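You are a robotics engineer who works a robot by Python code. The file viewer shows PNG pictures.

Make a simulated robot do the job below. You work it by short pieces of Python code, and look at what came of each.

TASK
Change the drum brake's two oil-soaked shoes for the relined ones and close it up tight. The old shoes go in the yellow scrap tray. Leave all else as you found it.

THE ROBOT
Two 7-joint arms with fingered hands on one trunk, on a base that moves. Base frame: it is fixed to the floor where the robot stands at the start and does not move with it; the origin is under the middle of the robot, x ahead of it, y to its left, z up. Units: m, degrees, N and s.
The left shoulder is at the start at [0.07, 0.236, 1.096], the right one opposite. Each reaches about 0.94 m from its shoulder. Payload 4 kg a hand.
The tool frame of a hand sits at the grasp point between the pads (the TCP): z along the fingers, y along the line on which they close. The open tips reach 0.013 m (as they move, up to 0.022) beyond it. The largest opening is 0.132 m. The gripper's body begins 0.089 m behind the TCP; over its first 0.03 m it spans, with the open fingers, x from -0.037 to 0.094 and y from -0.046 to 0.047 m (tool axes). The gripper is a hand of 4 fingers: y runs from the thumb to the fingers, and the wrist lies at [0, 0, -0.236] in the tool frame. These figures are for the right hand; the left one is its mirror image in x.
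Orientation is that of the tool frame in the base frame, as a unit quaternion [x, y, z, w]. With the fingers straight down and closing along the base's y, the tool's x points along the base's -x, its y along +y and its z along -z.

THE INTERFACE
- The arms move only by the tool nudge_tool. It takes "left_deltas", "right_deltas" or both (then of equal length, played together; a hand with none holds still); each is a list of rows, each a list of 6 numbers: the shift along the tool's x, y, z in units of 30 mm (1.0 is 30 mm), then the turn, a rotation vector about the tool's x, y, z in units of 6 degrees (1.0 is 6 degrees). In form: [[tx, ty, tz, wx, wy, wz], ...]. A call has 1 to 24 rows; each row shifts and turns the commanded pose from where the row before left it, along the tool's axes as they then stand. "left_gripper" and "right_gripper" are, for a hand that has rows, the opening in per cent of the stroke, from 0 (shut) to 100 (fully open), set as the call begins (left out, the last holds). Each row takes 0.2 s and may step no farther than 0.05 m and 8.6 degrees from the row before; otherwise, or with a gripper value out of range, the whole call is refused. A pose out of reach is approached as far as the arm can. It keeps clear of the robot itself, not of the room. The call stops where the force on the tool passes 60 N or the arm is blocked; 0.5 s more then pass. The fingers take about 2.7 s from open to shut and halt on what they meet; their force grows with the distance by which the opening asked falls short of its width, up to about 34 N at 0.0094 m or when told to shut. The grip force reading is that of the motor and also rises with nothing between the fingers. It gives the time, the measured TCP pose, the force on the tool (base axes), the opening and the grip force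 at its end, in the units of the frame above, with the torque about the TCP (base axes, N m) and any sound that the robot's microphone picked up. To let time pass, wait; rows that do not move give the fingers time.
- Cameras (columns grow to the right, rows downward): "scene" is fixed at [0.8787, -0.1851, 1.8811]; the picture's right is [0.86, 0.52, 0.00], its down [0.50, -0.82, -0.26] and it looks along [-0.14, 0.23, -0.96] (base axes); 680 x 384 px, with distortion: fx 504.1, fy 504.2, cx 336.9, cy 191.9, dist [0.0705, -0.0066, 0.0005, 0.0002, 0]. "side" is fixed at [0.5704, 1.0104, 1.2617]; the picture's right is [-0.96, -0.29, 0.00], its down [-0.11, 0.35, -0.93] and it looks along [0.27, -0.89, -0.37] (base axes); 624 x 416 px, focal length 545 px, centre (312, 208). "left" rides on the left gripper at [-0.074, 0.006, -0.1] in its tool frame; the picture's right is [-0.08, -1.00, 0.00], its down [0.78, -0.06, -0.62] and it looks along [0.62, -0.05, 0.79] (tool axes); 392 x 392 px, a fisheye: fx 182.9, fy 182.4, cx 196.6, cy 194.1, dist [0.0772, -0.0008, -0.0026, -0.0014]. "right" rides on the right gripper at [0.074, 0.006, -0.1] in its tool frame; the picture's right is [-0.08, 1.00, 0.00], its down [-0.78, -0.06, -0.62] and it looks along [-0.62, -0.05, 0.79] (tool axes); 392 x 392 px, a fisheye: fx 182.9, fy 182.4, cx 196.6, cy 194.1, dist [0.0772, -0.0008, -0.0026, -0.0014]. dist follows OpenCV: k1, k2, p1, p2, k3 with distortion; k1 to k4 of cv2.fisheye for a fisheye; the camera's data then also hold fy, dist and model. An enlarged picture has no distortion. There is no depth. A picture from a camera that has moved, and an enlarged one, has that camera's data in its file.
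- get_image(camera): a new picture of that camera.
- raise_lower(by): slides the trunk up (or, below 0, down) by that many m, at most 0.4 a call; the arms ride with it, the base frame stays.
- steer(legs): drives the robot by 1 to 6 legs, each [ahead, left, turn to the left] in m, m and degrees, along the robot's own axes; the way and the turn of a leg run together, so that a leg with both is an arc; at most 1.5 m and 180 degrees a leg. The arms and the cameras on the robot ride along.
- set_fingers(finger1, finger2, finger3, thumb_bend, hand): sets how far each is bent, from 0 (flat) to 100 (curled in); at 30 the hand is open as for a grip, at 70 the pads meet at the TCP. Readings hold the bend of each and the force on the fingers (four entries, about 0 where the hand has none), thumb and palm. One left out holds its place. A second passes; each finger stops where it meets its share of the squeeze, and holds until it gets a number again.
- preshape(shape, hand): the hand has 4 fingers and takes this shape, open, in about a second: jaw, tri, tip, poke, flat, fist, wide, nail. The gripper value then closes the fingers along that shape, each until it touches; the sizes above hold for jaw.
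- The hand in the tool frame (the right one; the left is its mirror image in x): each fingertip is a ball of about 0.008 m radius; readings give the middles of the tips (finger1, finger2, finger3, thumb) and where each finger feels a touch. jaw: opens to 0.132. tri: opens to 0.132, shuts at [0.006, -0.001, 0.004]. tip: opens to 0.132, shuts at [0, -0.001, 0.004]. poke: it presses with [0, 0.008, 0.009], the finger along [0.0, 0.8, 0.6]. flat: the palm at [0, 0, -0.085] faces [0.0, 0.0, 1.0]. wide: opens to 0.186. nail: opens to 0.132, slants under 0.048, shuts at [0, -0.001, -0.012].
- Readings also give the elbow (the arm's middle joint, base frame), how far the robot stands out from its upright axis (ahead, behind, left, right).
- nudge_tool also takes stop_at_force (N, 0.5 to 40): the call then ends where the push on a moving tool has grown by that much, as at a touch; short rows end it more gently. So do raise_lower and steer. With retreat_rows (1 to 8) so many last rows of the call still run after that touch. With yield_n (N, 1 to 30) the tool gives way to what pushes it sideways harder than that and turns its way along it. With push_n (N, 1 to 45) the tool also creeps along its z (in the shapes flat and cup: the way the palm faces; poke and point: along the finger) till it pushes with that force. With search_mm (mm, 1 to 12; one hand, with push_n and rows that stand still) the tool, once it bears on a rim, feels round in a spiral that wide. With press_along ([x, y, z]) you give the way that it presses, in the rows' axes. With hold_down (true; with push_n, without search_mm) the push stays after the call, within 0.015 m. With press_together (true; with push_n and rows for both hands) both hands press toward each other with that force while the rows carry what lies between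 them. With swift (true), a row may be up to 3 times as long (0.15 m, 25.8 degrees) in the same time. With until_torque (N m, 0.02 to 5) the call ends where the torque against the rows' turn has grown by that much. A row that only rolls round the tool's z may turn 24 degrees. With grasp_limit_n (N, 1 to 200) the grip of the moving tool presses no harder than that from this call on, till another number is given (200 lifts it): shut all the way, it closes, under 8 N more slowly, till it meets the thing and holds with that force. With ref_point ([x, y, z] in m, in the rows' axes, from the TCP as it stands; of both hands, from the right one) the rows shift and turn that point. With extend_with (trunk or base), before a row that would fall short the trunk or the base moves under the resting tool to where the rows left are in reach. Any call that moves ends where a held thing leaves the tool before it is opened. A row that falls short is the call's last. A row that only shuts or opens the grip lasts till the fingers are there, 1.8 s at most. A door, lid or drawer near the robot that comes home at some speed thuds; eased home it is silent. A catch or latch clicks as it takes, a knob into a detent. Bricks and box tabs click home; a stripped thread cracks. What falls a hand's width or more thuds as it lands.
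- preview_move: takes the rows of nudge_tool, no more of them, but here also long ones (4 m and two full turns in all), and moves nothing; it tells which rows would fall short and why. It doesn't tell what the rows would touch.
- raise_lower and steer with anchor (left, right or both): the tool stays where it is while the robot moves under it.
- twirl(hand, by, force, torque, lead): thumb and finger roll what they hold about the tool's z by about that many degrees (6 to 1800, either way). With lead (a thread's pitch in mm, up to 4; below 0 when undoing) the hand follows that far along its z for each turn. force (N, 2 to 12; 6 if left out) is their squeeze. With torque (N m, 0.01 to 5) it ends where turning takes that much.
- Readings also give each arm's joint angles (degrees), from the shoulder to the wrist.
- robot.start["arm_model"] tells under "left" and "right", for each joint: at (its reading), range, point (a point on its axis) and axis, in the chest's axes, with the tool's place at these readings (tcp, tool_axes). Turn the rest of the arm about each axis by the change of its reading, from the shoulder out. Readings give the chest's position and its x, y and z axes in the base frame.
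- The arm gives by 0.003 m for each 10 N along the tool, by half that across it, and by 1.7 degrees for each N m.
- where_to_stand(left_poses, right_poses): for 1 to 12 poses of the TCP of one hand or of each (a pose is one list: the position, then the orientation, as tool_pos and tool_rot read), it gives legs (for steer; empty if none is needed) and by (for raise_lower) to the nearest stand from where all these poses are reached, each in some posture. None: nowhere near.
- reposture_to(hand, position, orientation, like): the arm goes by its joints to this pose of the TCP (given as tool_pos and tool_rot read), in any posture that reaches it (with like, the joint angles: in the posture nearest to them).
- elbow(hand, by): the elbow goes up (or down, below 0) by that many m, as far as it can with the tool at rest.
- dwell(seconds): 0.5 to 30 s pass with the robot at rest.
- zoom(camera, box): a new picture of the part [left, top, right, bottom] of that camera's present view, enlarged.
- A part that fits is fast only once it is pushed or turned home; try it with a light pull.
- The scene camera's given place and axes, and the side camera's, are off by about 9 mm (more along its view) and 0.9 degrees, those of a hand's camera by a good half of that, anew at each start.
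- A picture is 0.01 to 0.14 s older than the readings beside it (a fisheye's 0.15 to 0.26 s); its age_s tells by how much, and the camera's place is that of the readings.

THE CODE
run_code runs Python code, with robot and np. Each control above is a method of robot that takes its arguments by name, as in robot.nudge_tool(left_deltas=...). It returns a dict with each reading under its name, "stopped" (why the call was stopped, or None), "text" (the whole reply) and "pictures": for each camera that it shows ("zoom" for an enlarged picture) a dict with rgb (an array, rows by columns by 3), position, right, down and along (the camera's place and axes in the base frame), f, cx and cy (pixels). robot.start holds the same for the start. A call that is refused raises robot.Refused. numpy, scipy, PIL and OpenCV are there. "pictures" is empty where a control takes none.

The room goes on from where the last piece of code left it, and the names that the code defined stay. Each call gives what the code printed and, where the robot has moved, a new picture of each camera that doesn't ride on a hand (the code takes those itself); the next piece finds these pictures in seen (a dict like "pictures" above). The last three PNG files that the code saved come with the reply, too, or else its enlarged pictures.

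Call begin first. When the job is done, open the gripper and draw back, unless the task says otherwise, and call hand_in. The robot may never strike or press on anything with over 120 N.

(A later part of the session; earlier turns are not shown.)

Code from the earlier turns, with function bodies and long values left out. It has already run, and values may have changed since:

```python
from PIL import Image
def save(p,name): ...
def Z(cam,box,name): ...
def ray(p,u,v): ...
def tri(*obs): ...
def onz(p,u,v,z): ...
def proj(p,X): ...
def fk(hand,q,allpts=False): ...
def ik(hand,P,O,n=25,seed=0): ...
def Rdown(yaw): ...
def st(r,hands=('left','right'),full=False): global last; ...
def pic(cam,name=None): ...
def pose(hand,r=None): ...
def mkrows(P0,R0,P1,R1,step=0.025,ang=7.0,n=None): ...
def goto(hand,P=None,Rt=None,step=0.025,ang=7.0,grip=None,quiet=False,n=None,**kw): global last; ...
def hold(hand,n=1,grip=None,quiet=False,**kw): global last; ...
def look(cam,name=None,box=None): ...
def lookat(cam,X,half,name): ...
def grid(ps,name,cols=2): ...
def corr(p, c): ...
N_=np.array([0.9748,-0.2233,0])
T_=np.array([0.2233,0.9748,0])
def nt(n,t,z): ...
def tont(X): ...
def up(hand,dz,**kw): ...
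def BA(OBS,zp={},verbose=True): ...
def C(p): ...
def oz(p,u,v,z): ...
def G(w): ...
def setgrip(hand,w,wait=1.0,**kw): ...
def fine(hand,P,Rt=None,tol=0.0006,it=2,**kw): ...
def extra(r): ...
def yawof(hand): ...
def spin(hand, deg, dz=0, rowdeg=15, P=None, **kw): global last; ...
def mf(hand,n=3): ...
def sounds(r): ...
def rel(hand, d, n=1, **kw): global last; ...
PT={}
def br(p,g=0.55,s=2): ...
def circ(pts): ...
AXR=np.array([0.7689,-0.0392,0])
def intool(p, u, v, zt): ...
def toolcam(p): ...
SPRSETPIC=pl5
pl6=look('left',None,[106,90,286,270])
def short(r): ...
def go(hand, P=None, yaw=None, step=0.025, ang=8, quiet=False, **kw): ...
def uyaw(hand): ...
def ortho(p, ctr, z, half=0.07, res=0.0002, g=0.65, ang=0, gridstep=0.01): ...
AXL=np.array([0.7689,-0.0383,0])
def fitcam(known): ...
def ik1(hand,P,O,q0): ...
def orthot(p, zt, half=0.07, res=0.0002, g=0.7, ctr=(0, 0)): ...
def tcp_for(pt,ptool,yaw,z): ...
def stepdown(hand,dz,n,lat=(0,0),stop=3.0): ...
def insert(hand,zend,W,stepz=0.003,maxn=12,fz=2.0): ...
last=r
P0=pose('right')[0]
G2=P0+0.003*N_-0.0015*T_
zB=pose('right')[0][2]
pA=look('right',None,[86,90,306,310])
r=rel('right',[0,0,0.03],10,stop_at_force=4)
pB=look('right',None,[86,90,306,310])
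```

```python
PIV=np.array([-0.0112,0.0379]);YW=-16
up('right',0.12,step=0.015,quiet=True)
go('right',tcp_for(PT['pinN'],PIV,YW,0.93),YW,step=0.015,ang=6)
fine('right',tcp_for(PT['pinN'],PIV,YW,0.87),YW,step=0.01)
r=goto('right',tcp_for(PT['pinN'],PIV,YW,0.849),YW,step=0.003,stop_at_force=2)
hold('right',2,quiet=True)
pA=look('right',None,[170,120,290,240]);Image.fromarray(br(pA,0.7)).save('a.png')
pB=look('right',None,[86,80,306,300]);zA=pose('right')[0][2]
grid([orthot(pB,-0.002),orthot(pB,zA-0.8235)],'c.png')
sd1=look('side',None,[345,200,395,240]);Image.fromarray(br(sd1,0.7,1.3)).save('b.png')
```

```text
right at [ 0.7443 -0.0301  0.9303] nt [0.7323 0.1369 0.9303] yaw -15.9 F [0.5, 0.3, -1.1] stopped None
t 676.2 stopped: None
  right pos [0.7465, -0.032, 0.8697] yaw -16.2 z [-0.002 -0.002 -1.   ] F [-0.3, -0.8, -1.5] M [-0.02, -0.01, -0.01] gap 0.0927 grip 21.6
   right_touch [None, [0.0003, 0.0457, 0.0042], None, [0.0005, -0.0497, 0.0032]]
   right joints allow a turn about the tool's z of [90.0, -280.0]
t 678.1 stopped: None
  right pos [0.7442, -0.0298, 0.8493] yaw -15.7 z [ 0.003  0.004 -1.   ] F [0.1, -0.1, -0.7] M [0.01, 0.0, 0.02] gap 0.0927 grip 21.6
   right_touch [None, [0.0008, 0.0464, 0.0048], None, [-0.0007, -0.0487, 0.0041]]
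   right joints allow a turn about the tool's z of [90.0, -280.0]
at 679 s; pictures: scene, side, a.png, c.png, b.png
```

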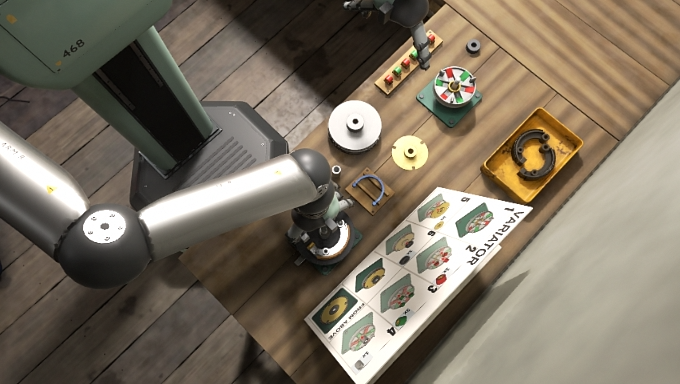

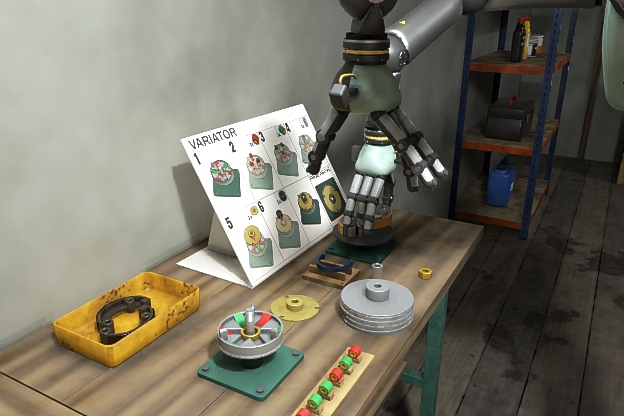

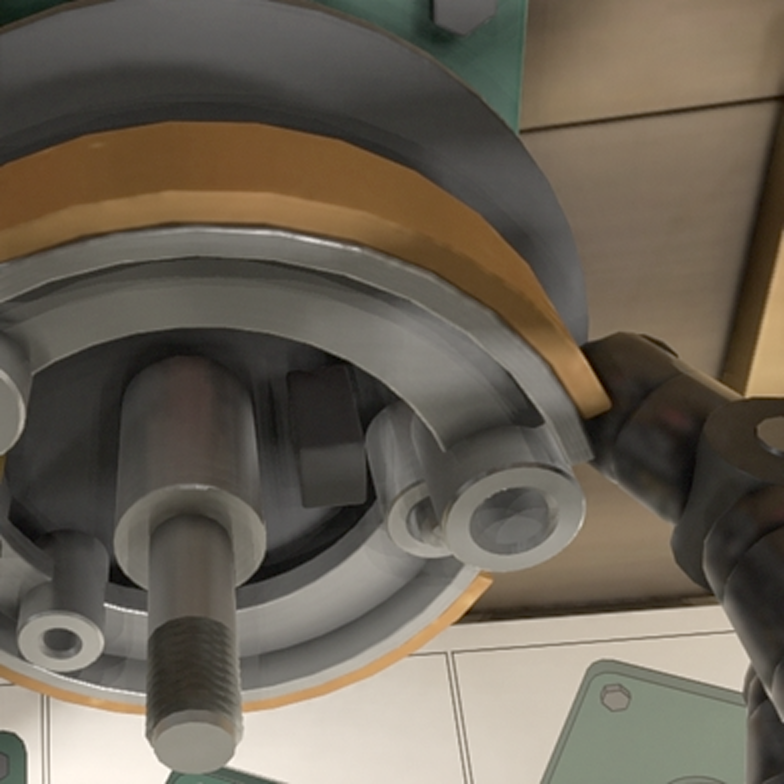

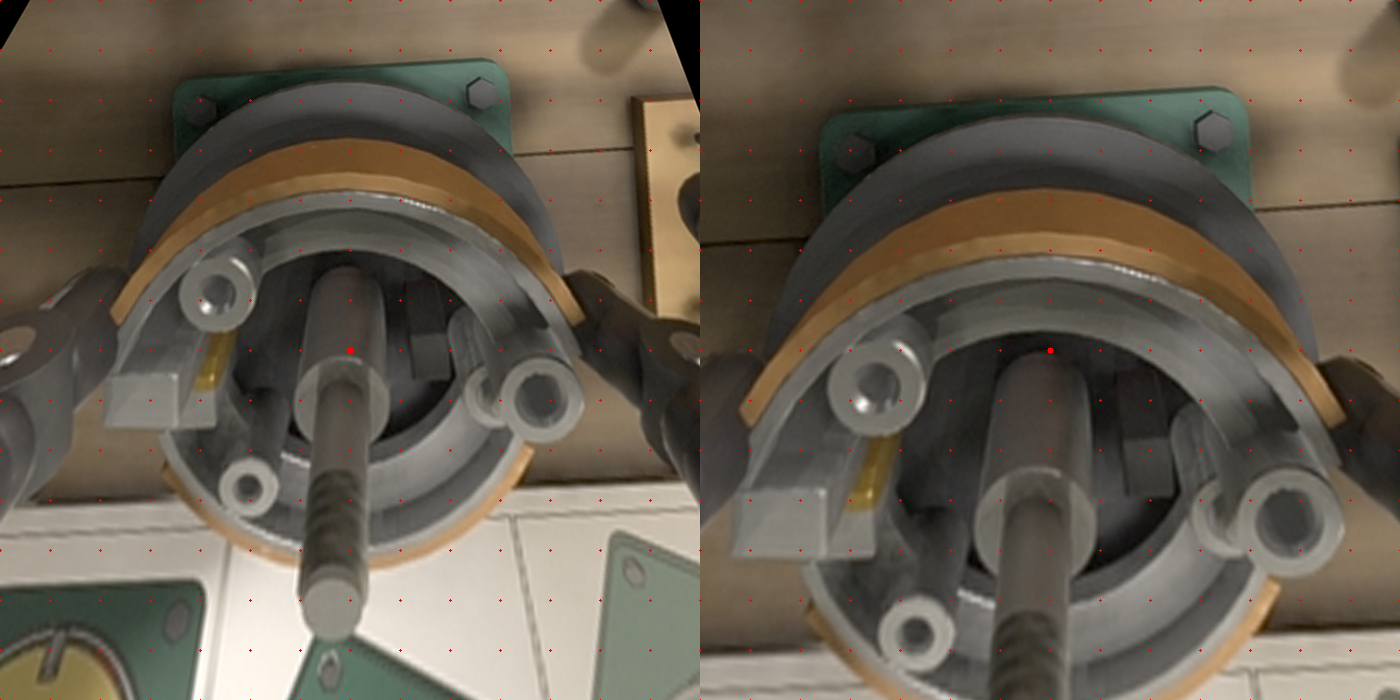

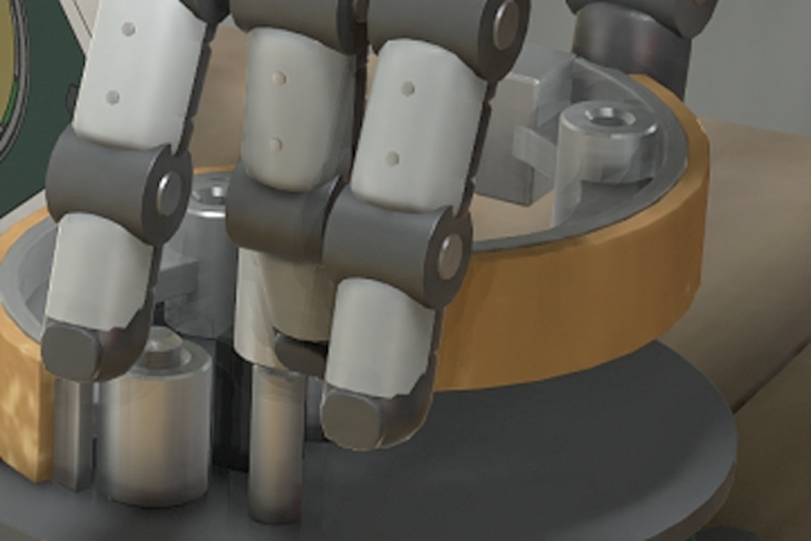

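```python
r,F=stepdown('right',-0.003,4,(0.0015,-0.0005))
sd1=look('side',None,[345,200,395,240]);Image.fromarray(br(sd1,0.7,1.3)).save('b.png')
pB=look('right',None,[86,80,306,300]);zA=pose('right')[0][2]
grid([orthot(pB,-0.002),orthot(pB,zA-0.8235)],'c.png')
```

```text
nt [0.7351 0.1383 0.8473] F nt [-0.21  0.03 -0.6 ] M [ 0.02 -0.03  0.02]  []
at 681 s; pictures: scene, side, b.png, c.png
```

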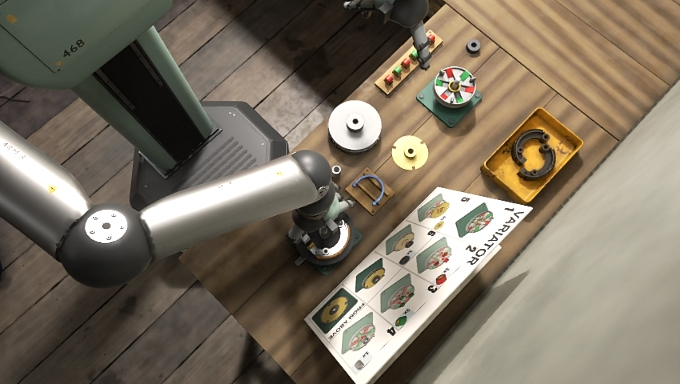

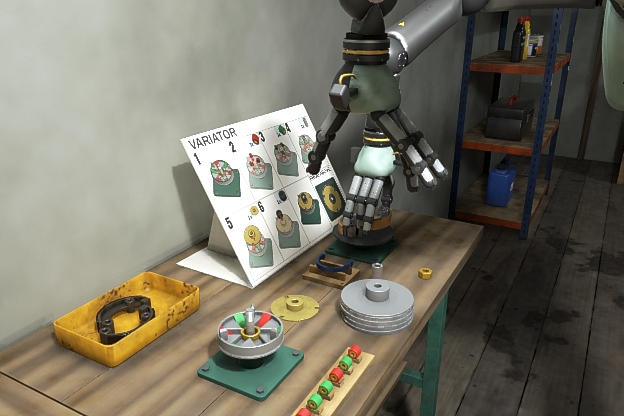

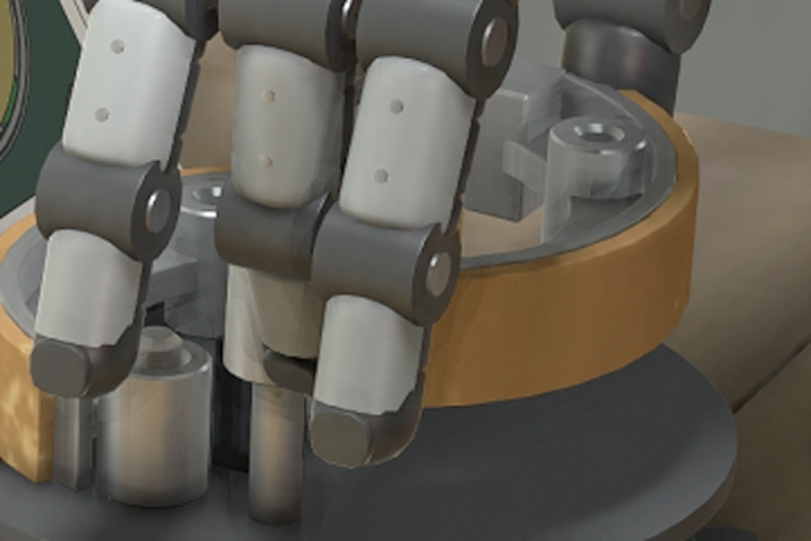

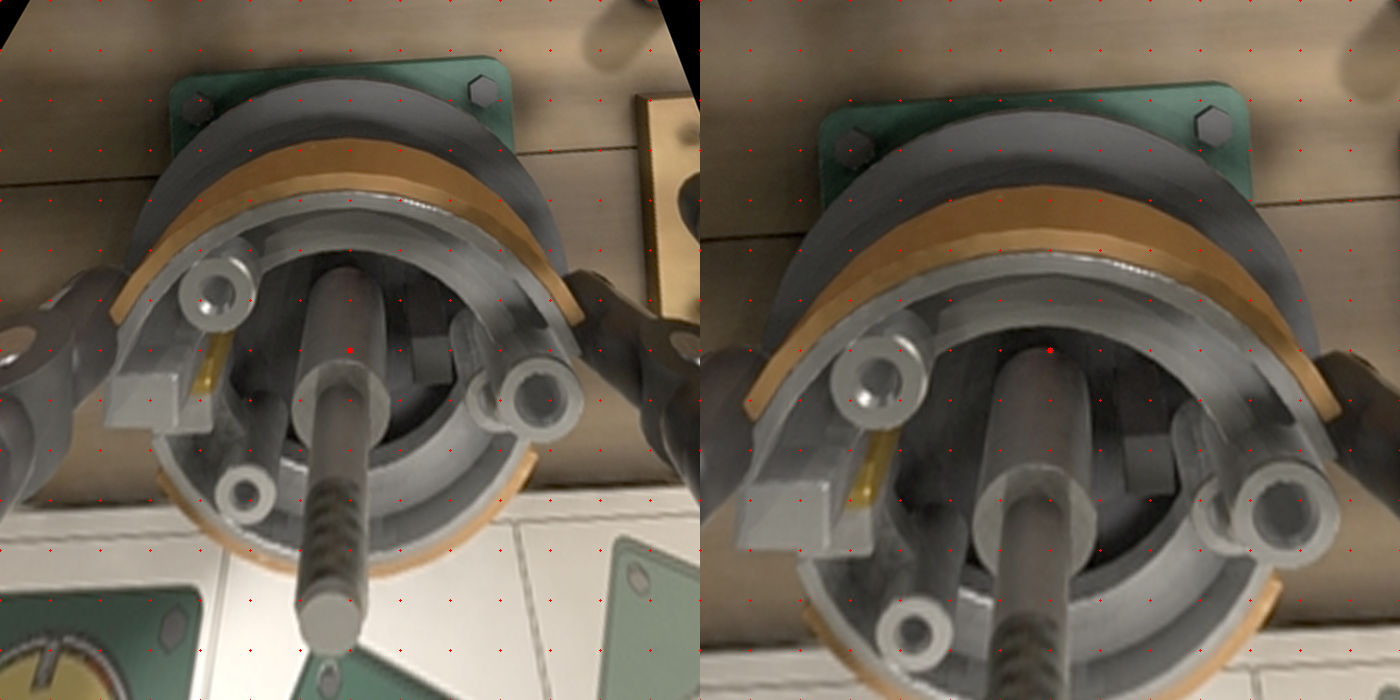

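```python
r,F=stepdown('right',-0.002,3,(0,-0.0007))
insert('right',0.818,0.7)
Image.fromarray(br(look('side',None,[330,190,400,250]),0.7,1.3)).save('b.png')
pA=look('right',None,[86,80,306,300]);Image.fromarray(br(pA,0.7)).save('a.png')
```

```text
nt [0.7341 0.1352 0.8437] F nt [ 0.34 -0.52  0.45] M [ 0.02 -0.06  0.03]  []
nt [0.7329 0.1359 0.8414] F nt [ 0.43 -0.45 -0.53] M [-0.03 -0.02 -0.02]  []
nt [0.735  0.1361 0.8395] F nt [ 1.85 -1.54 -0.17] M [ 0.01 -0.05 -0.12]  []
nt [0.7346 0.1357 0.8353] F nt [ 1.02  0.12 -0.76] M [ 0.01 -0.06 -0.05]  []
nt [0.7353 0.1366 0.8329] F nt [-0.18  0.07 -0.46] M [-0.02  0.01  0.04]  []
nt [0.7348 0.1366 0.8292] F nt [ 0.06 -0.08 -1.12] M [ 0.01 -0.01  0.02]  []
nt [0.7351 0.1355 0.8254] F nt [ 0.7   0.15 -0.76] M [-0.01 -0.01 -0.01]  []
nt [0.7353 0.1359 0.8237] F nt [ 1.64  0.55 -0.53] M [-0.01 -0.   -0.05]  []
nt [0.7353 0.1366 0.8207] F nt [-0.   -0.26 -0.19] M [-0.02  0.01 -0.03]  []
nt [0.7355 0.1367 0.8203] F nt [-0.05 -0.06  0.54] M [0.06 0.04 0.03] stopped []
at 700 s; pictures: scene, side, b.png, a.png
```

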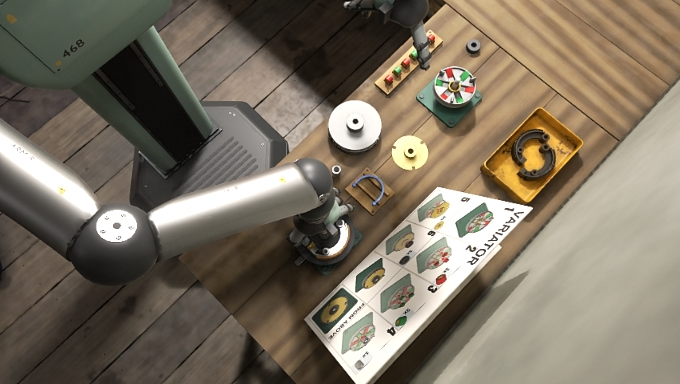

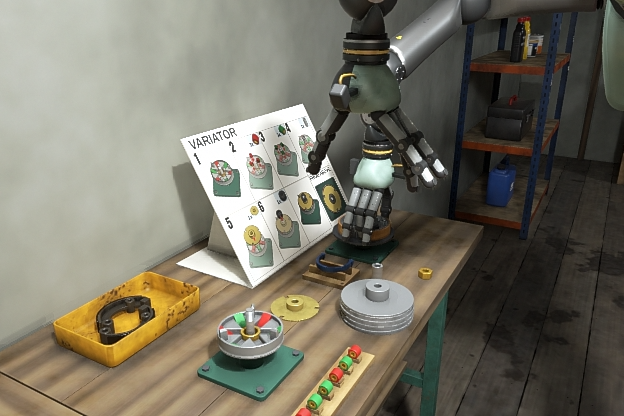

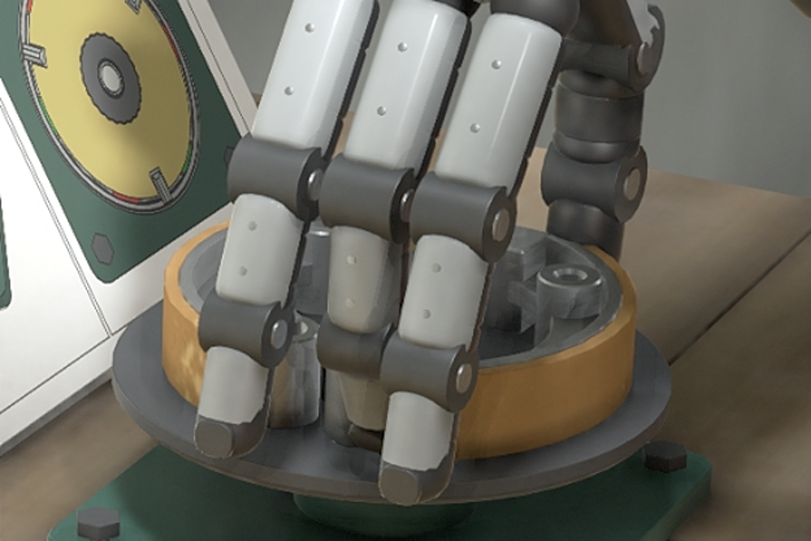

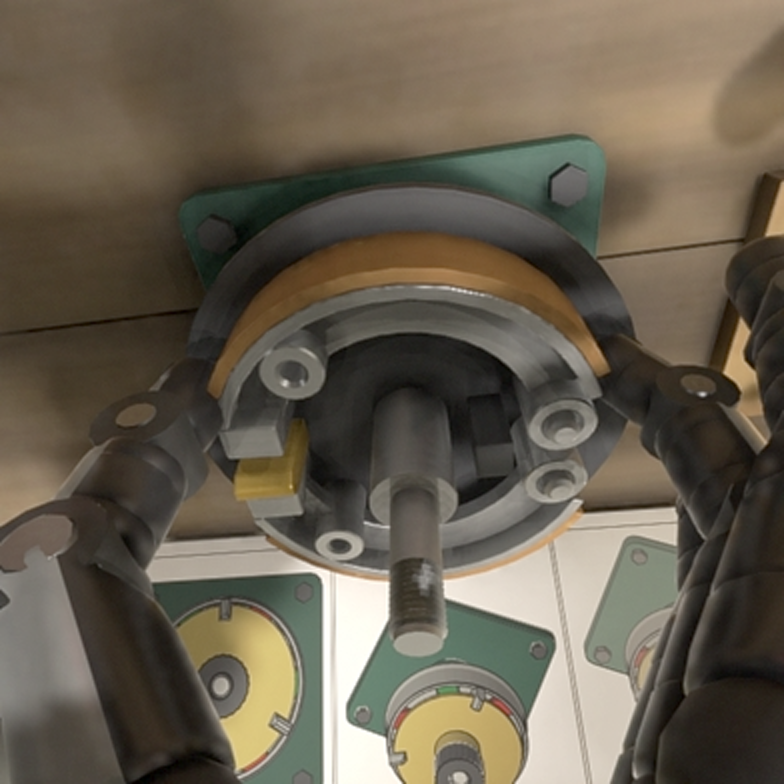

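```python
for i in range(8):
    r=robot.nudge_tool(right_deltas=[[0,0,0,0,0,-0.4/6]]*2,ref_point=[-0.0112,0.0379,0.0],stop_at_force=2.5);last=r
    F=mf('right',4);print(round(yawof('right'),1),tont(pose('right')[0]),tont(F).round(2),last['right_moment'],r['stopped'])
    if r['stopped'] or last['right_moment'][2]<-0.09: break
setgrip('right',0.110)
r=rel('right',[0,0,0.03],8,stop_at_force=2);print(r['stopped'])
go('right',AXR+[0,0,0.91],-13)
hold('right',2,quiet=True)
pA=lookat('right',AXR+[0,0,.82],60,None)
go('right',AXR+[0,0,0.91]+0.02*T_,77)
hold('right',2,quiet=True)
pB=lookat('right',AXR+[0,0,.82],60,None)
grid([ortho(pA,AXR,0.820),ortho(pB,AXR,0.820)],'a.png')
go('right',nt(0.70,0.0,1.0),77,quiet=True)
go('right',nt(0.62,-0.17,1.02),77)
Image.fromarray(br(look('side',None,[335,192,395,240]),0.7,1.5)).save('b.png')
look('scene','c.png',[295,205,355,265]);
```

```text
-14.8 [0.737  0.1357 0.8212] [-0.76 -0.01 -0.12] [0.02, 0.03, 0.05] None
-14.4 [0.7373 0.1356 0.8212] [-0.41 -0.79 -0.29] [0.0, 0.01, 0.0] None
-13.9 [0.7373 0.1359 0.8211] [-0.85 -1.31  0.15] [0.03, 0.04, 0.03] stopped in row 2 (right hand): the force on the tool changed by as much as was asked; the commanded pose now lies on the row's line, as far along as the tool got
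gap 0.1104 grip 0.0 ff [0.0, 0.0, 0.0, 0.1, 0.1, 0.0] tips [[0.0226, 0.1026, -0.0128], [-0.0003, 0.0632, 0.0048], [-0.0229, 0.1031, -0.0117], [0.0009, -0.0657, 0.004]] F [-1.0, 0.1, 0.5] M [0.0, -0.01, -0.03]
None
right at [ 0.7666 -0.0395  0.9111] nt [0.7561 0.1327 0.9111] yaw -12.9 F [0.6, 0.2, -0.8] stopped None
right at [ 0.7759 -0.0196  0.9082] nt [0.7607 0.1542 0.9082] yaw 77.3 F [0.0, -0.3, 0.3] stopped None
right at [ 0.5669 -0.3054  1.0195] nt [ 0.6208 -0.1711  1.0195] yaw 77.1 F [-0.7, -0.5, -0.7] stopped None
at 719 s; pictures: scene, side, a.png, b.png, c.png
```

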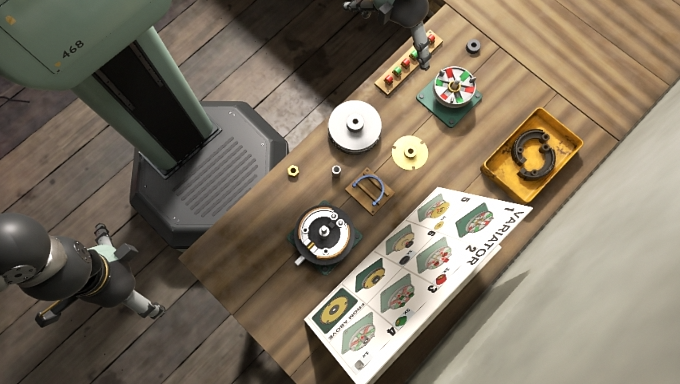

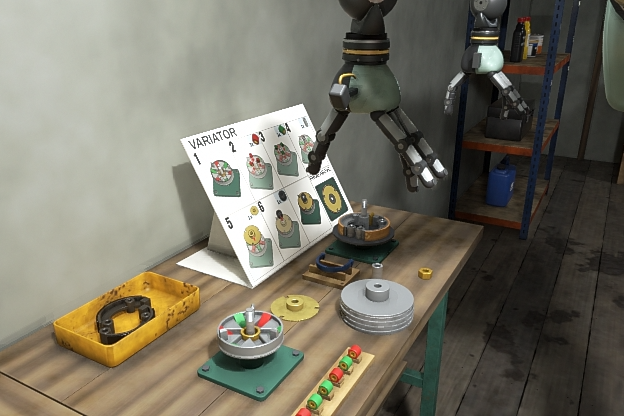

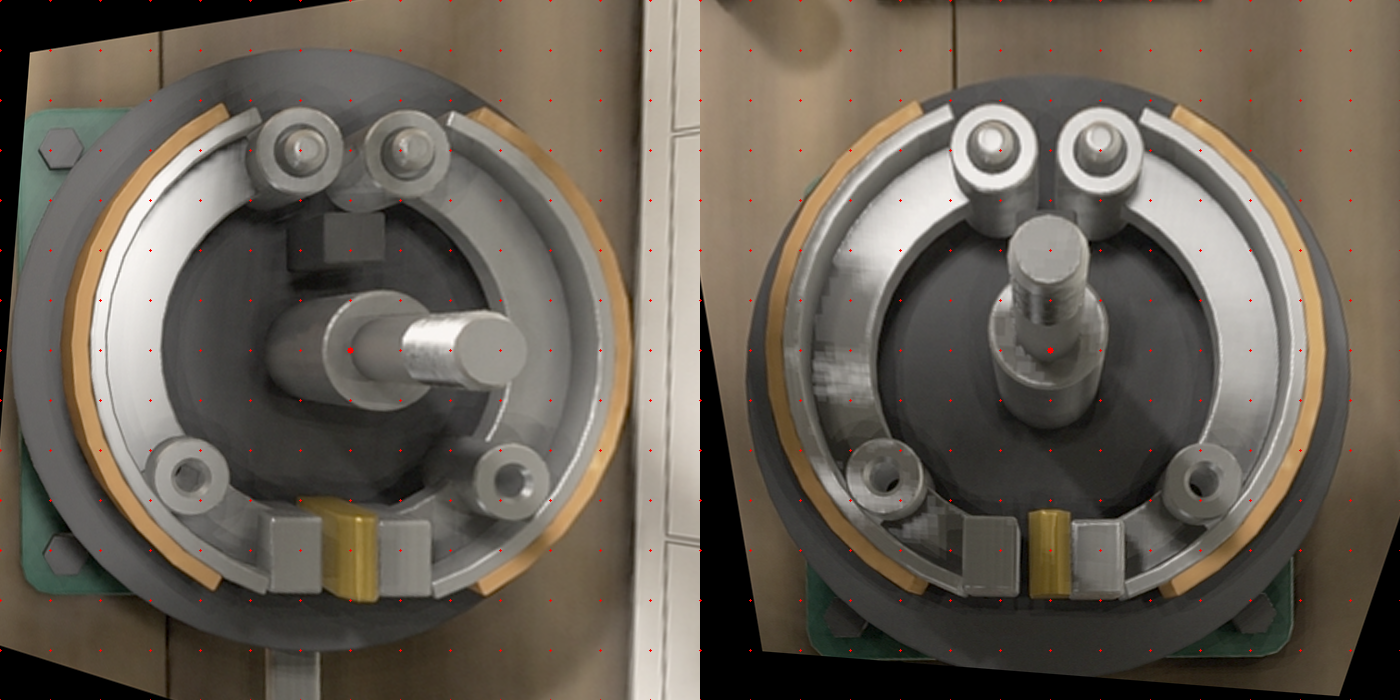

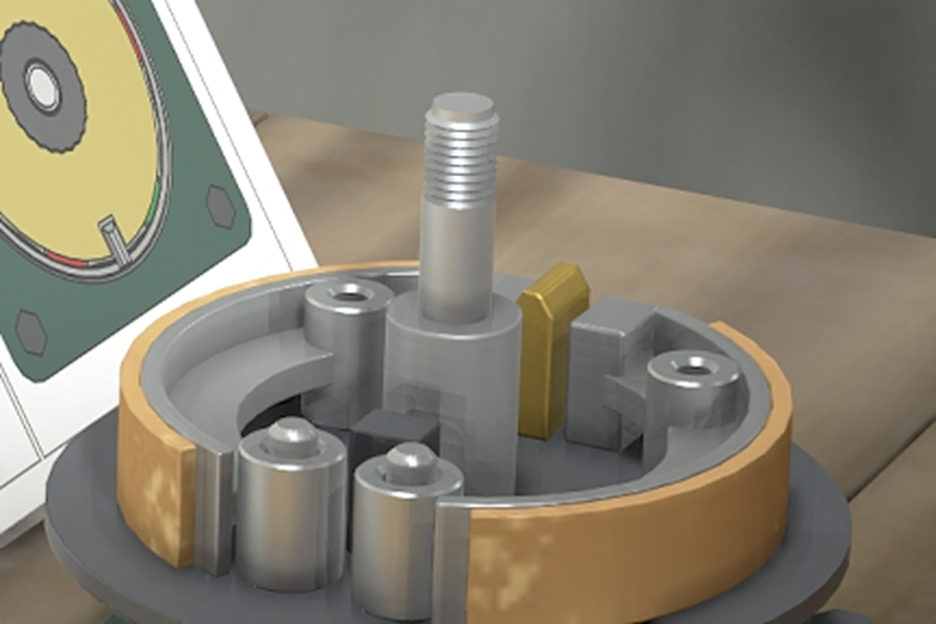

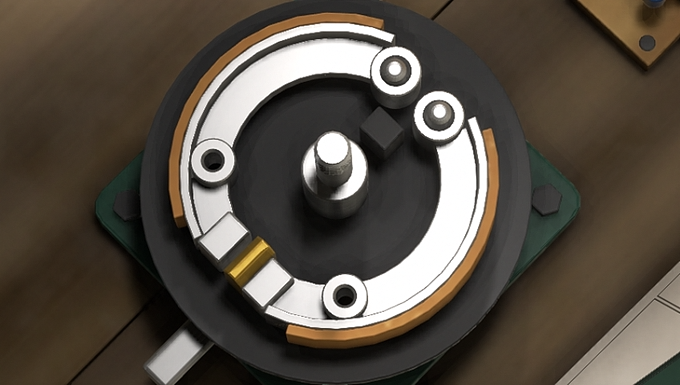

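```python
setgrip('left',0.122)
PS=AXL-0.008*T_-0.001*N_
go('left',PS+[0,0,0.97],77.5)
fine('left',PS+[0,0,0.86],77.5)
r=goto('left',PS+[0,0,0.825],77.5,step=0.003,stop_at_force=2)
if not r['stopped']:
    setgrip('left',0.0,grasp_limit_n=4)
    print(last.get('left_touch'),mf('left'))
    pA=look('left',None,[86,80,306,300]);Image.fromarray(br(pA,0.7)).save('a.png')
    setgrip('left',0.122)
r=rel('left',[0,0,0.04],8,stop_at_force=2);print(r['stopped'])
go('left',AXL-0.02*T_+[0,0,0.90],77.5)
hold('left',2,quiet=True)
pB=lookat('left',AXL+[0,0,.82],60,None)
Image.fromarray(ortho(pB,AXL,0.824)).save('c.png')
Image.fromarray(br(look('side',None,[335,192,395,240]),0.7,1.5)).save('b.png')
```

```text
gap 0.1202 grip 0.0 ff [0.1, 0.0, 0.1, 0.0, 0.0, 0.0] tips [[-0.023, 0.1018, -0.0126], [-0.0007, 0.069, 0.0049], [0.0233, 0.099, -0.0093], [0.0001, -0.0705, 0.0038]] F [0.3, -0.1, -0.8] M [0.05, -0.01, 0.01]
left at [ 0.7658 -0.0469  0.9707] nt [0.757  0.1253 0.9707] yaw 77.3 F [-0.4, -0.2, 0.0] stopped None
t 727.8 stopped: None
  left pos [0.7654, -0.0465, 0.8601] yaw 77.8 z [ 0.003  0.003 -1.   ] F [-0.8, 0.6, 0.0] M [0.0, 0.01, 0.03] gap 0.1209 grip 0.1
   left joints allow a turn about the tool's z of [170.0, -190.0]
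t 730.7 stopped: None
  left pos [0.7666, -0.0456, 0.8261] yaw 77.5 z [-0.004 -0.001 -1.   ] F [0.9, 0.3, -0.2] M [0.04, 0.0, 0.0] gap 0.1209 grip 0.0
   left joints allow a turn about the tool's z of [170.0, -200.0]
gap 0.1035 grip 4.0 ff [0.0, 3.8, 0.0, 0.0, 3.1, 0.1] tips [[-0.0231, 0.086, -0.0004], [0.0001, 0.0585, 0.0059], [0.0232, 0.0934, -0.0035], [-0.0001, -0.0619, 0.0042]] F [-1.4, 0.2, 0.1] M [-0.01, -0.06, 0.03]
[None, [-0.0015, 0.0522, 0.006], None, [-0.0005, -0.0551, 0.0035]] [-0.96 -0.13  0.39]
gap 0.1219 grip 0.2 ff [0.0, 0.1, 0.0, 0.1, 0.0, 0.0] tips [[-0.023, 0.1015, -0.0115], [-0.0006, 0.0695, 0.0052], [0.0224, 0.0996, -0.0099], [-0.0006, -0.0716, 0.0043]] F [-0.2, -0.8, 0.6] M [-0.01, 0.0, -0.01]
None
left at [ 0.7637 -0.0589  0.8995] nt [0.7576 0.1131 0.8995] yaw 77.5 F [-0.5, -0.1, -0.4] stopped None
at 744 s; pictures: scene, side, a.png, c.png, b.png
```

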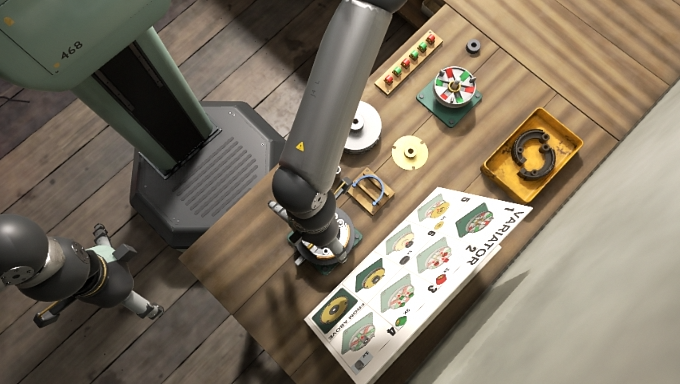

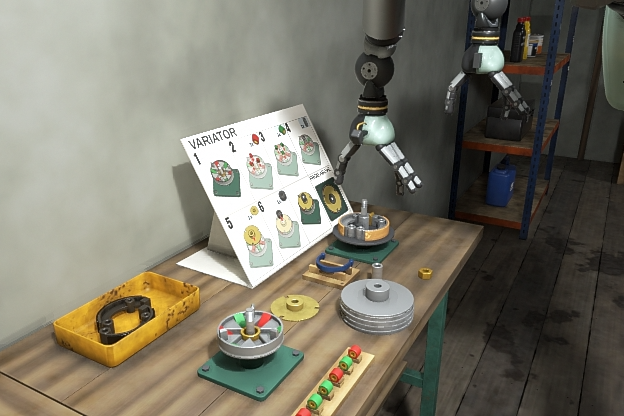

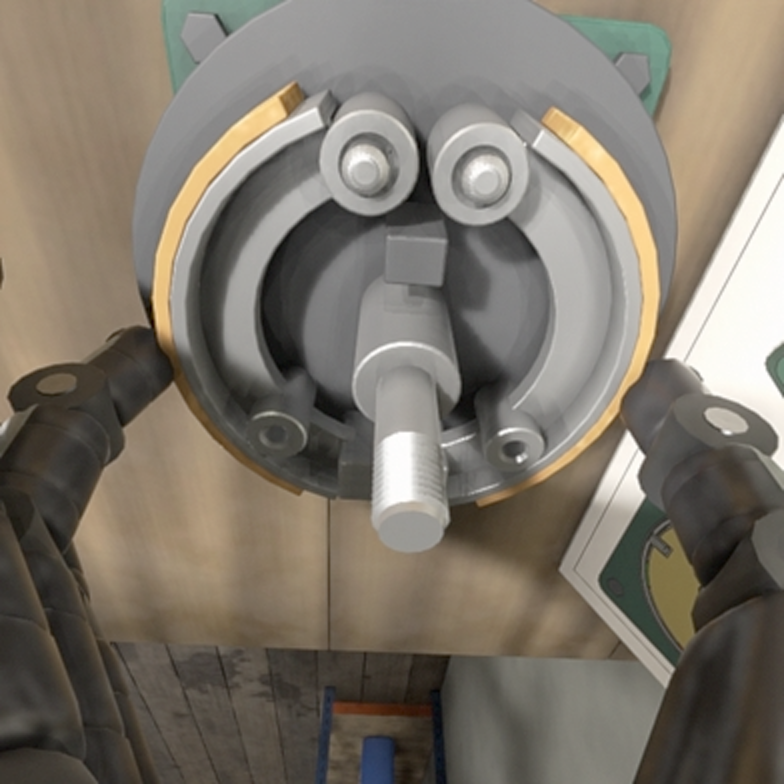

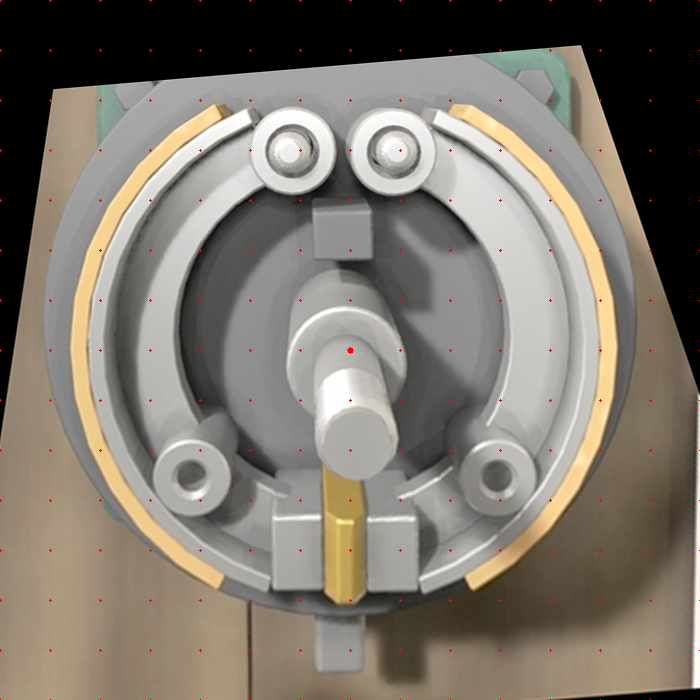

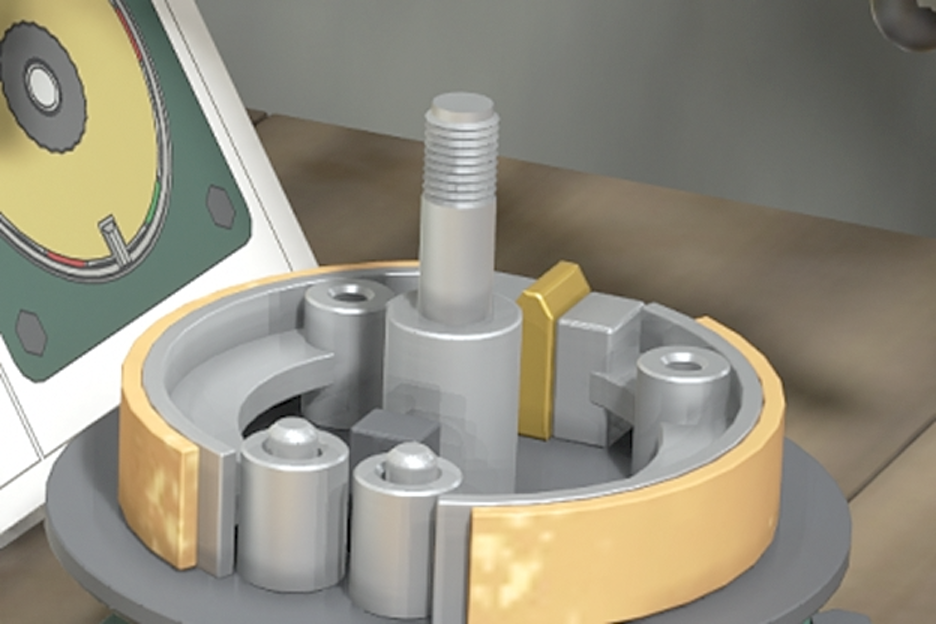

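```python
setgrip('left',0.079,grasp_limit_n=8)
PSP=np.array([0.7982,0.1023,0])
go('left',pose('left')[0]+[0,0,0.02],77.7,quiet=True)
go('left',PSP+[0,0,0.92],77.7,quiet=True)
fine('left',PSP+[0,0,0.83],77.7,step=0.015)
r=goto('left',PSP+[0,0,0.812],77.7,step=0.003,stop_at_force=1.8)
hold('left',2,quiet=True)
pA=look('left',None,[106,90,286,270]);zA=pose('left')[0][2]
grid([orthot(pA,zA-0.7985+0.005,0.05,0.00016),orthot(pl6,0.005,0.05,0.00016)],'a.png')
Image.fromarray(br(look('side',None,[305,225,405,295]),.7,1.3)).save('c.png')
print(last['left_fingertips'])
```

```text
gap 0.0791 grip 0.1 ff [0.0, 0.0, 0.0, 0.0, 0.0, 0.0] tips [[-0.0233, 0.1009, -0.0104], [0.0002, 0.0467, 0.0051], [0.0236, 0.1014, -0.011], [-0.0004, -0.0493, 0.0035]] F [0.0, -0.5, 0.4] M [-0.02, 0.0, 0.01]
t 751.6 stopped: None
  left pos [0.7964, 0.1027, 0.8317] yaw 77.5 z [ 0.003 -0.    -1.   ] F [0.4, 0.0, 0.7] M [-0.02, 0.0, -0.01] gap 0.0791 grip 0.0
   left joints allow a turn about the tool's z of [150.0, -210.0]
t 753.5 stopped: None
  left pos [0.7997, 0.1019, 0.8104] yaw 77.8 z [-0.008  0.001 -1.   ] F [-0.2, -0.2, 0.4] M [0.03, -0.03, 0.0] gap 0.0791 grip 0.0
   left joints allow a turn about the tool's z of [150.0, -210.0]
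[[-0.0233, 0.1009, -0.0104], [0.0002, 0.0467, 0.0051], [0.0229, 0.1027, -0.0128], [-0.0004, -0.0493, 0.0035]]
at 754 s; pictures: scene, side, a.png, c.png
```

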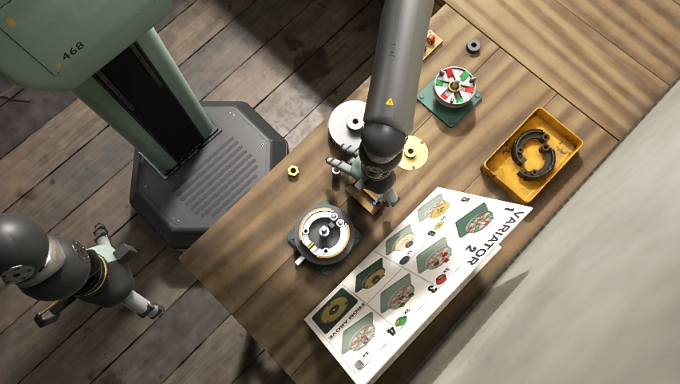

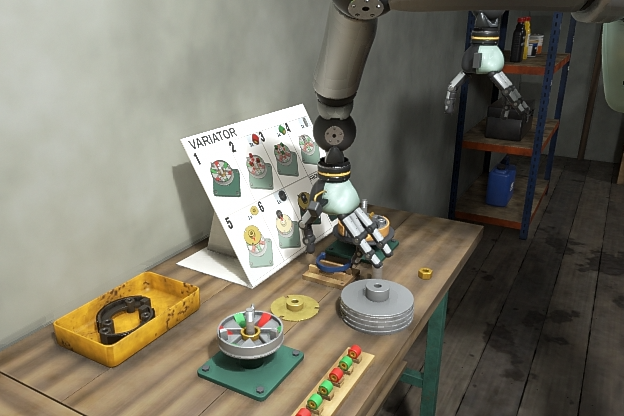

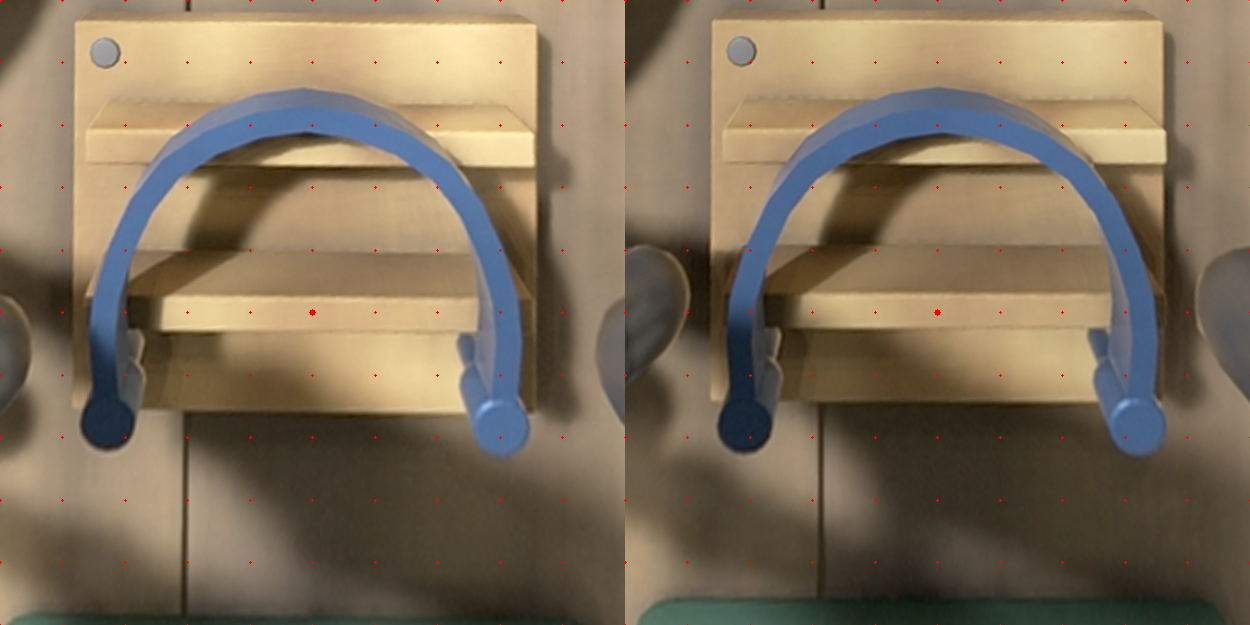

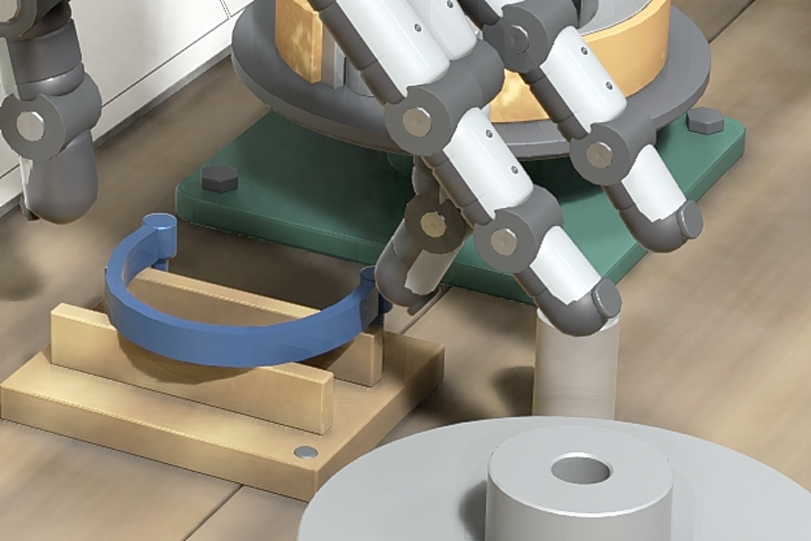

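```python
r=rel('left',-0.0019*N_,1)
r=rel('left',[0,0,-0.0115],8,stop_at_force=1.8);print(pose('left')[0],r['stopped'])
hold('left',2,quiet=True)
pA=look('left',None,[106,90,286,270])
grid([orthot(pA,0.005,0.05,0.00016),orthot(pl6,0.005,0.05,0.00016)],'a.png')
Image.fromarray(br(look('side',None,[305,225,405,295]),.7,1.3)).save('c.png')
```

```text
[0.7976 0.1027 0.7982] None
at 757 s; pictures: scene, side, a.png, c.png
```

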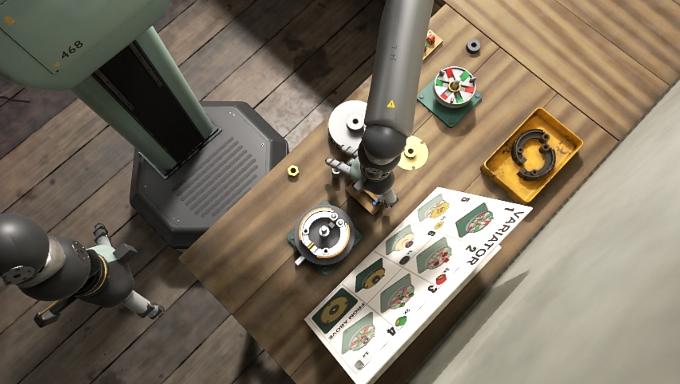

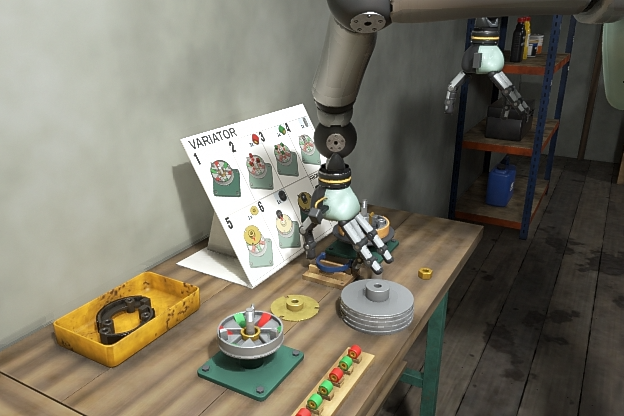

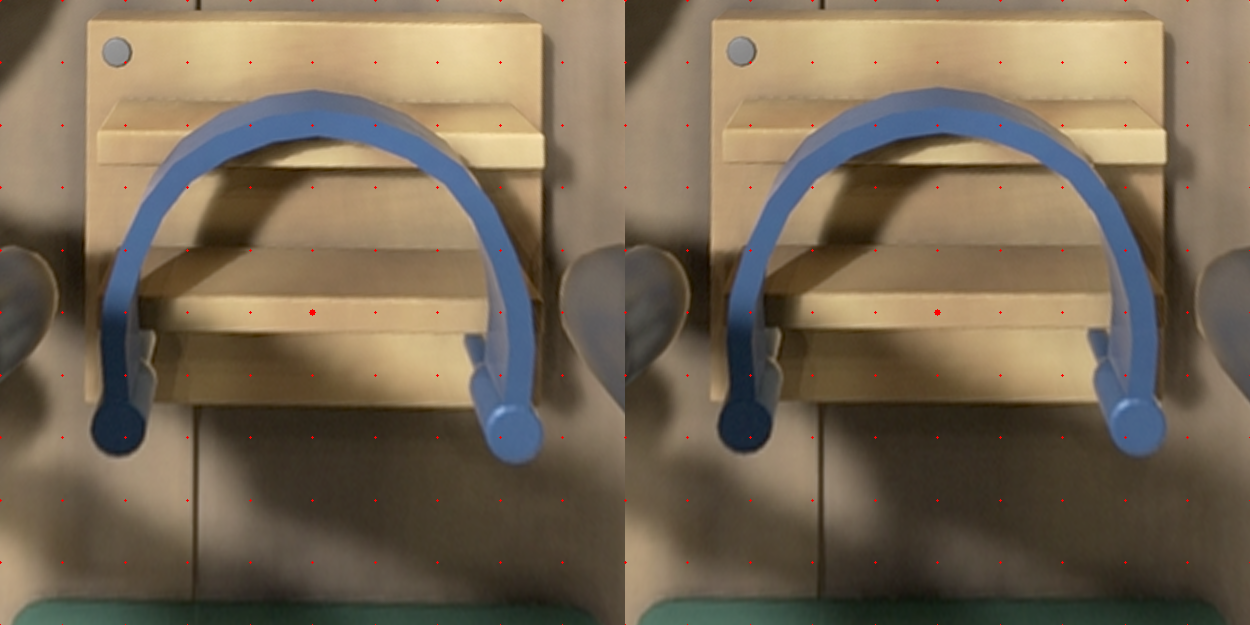

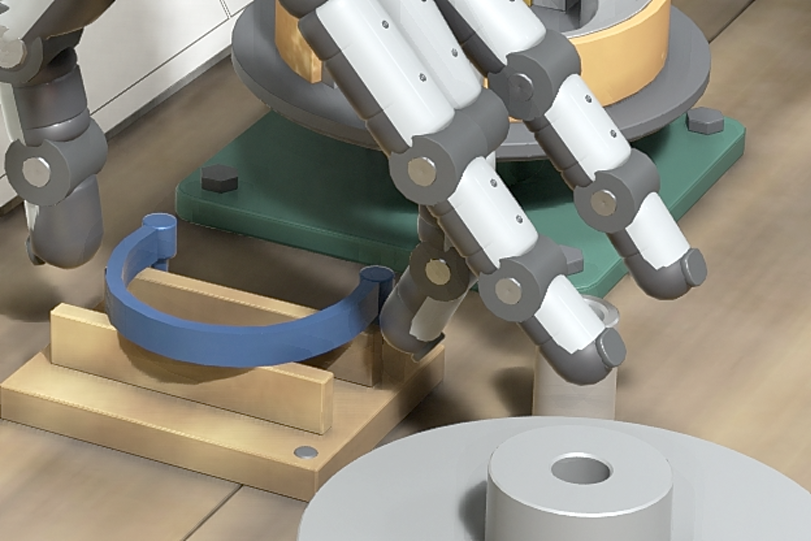

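```python
for f2,tb in ((50,48),(53,51),(57,55)):
    r=robot.set_fingers(finger1=0,finger2=f2,finger3=0,thumb_bend=tb,hand='left');last=r
    print(r['left_bend'],r['left_finger forces'],r['left_fingertips'],r.get('left_touch'),r['left_mean force'])
r=hold('left',3)
pA=look('left',None,[106,90,286,270])
grid([orthot(pA,0.005,0.05,0.00016),orthot(SPRSETPIC,0.005,0.05,0.00016)],'a.png')
Image.fromarray(br(look('side',None,[305,225,405,295]),.7,1.3)).save('c.png')
```

```text
[5.0, 50.0, 0.0, 48.0] [0.1, 0.0, 0.0, 0.0, 0.0, 0.0] [[-0.0228, 0.0975, -0.008], [-0.0001, 0.0409, 0.0046], [0.0229, 0.1042, -0.014], [0.0005, -0.0462, 0.0031]] None [-0.01, -0.17, 0.01]
[14.0, 51.0, 0.0, 52.0] [0.0, 4.2, 0.0, 0.0, 4.3, 0.1] [[-0.0227, 0.0892, -0.001], [0.0002, 0.0404, 0.0061], [0.0229, 0.1042, -0.014], [-0.0006, -0.0407, 0.0029]] [None, [0.001, 0.0333, 0.0045], None, [0.0014, -0.0318, 0.0035]] [0.3, -0.23, 0.28]
[13.0, 49.0, 0.0, 53.0] [0.0, 5.2, 0.1, 0.0, 7.4, 0.1] [[-0.0232, 0.0894, -0.002], [-0.0001, 0.0428, 0.006], [0.0229, 0.1042, -0.014], [0.0001, -0.037, 0.0036]] [None, [0.0011, 0.0376, 0.0049], None, [0.0028, -0.0321, 0.006]] [0.34, -0.01, 0.65]
t 761.6 stopped: None
  left pos [0.798, 0.1026, 0.7978] yaw 77.8 z [-0.006  0.001 -1.   ] F [0.8, 0.3, 1.9] M [-0.01, -0.05, 0.0] gap 0.1133 grip 6.7
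     q [89.6, 30.5, -124.5, 91.4, -55.3, -1.1, -28.5] ff [0.0, 5.3, 0.1, 0.0, 7.5, 0.0] tips [[-0.0232, 0.0894, -0.002], [0.0001, 0.0444, 0.006], [0.0229, 0.1042, -0.014], [0.0001, -0.037, 0.0036]] bend [13.0, 48.0, 0.0, 53.0]
   left_mean force [1.16, 0.16, 2.05]
   left_touch [None, [0.0017, 0.0372, 0.0053], None, [0.0009, -0.0325, 0.0058]]
   right_mean force [0.22, 0.01, 0.01]
   left joints allow a turn about the tool's z of [150.0, -210.0]
at 762 s; pictures: scene, side, a.png, c.png
```

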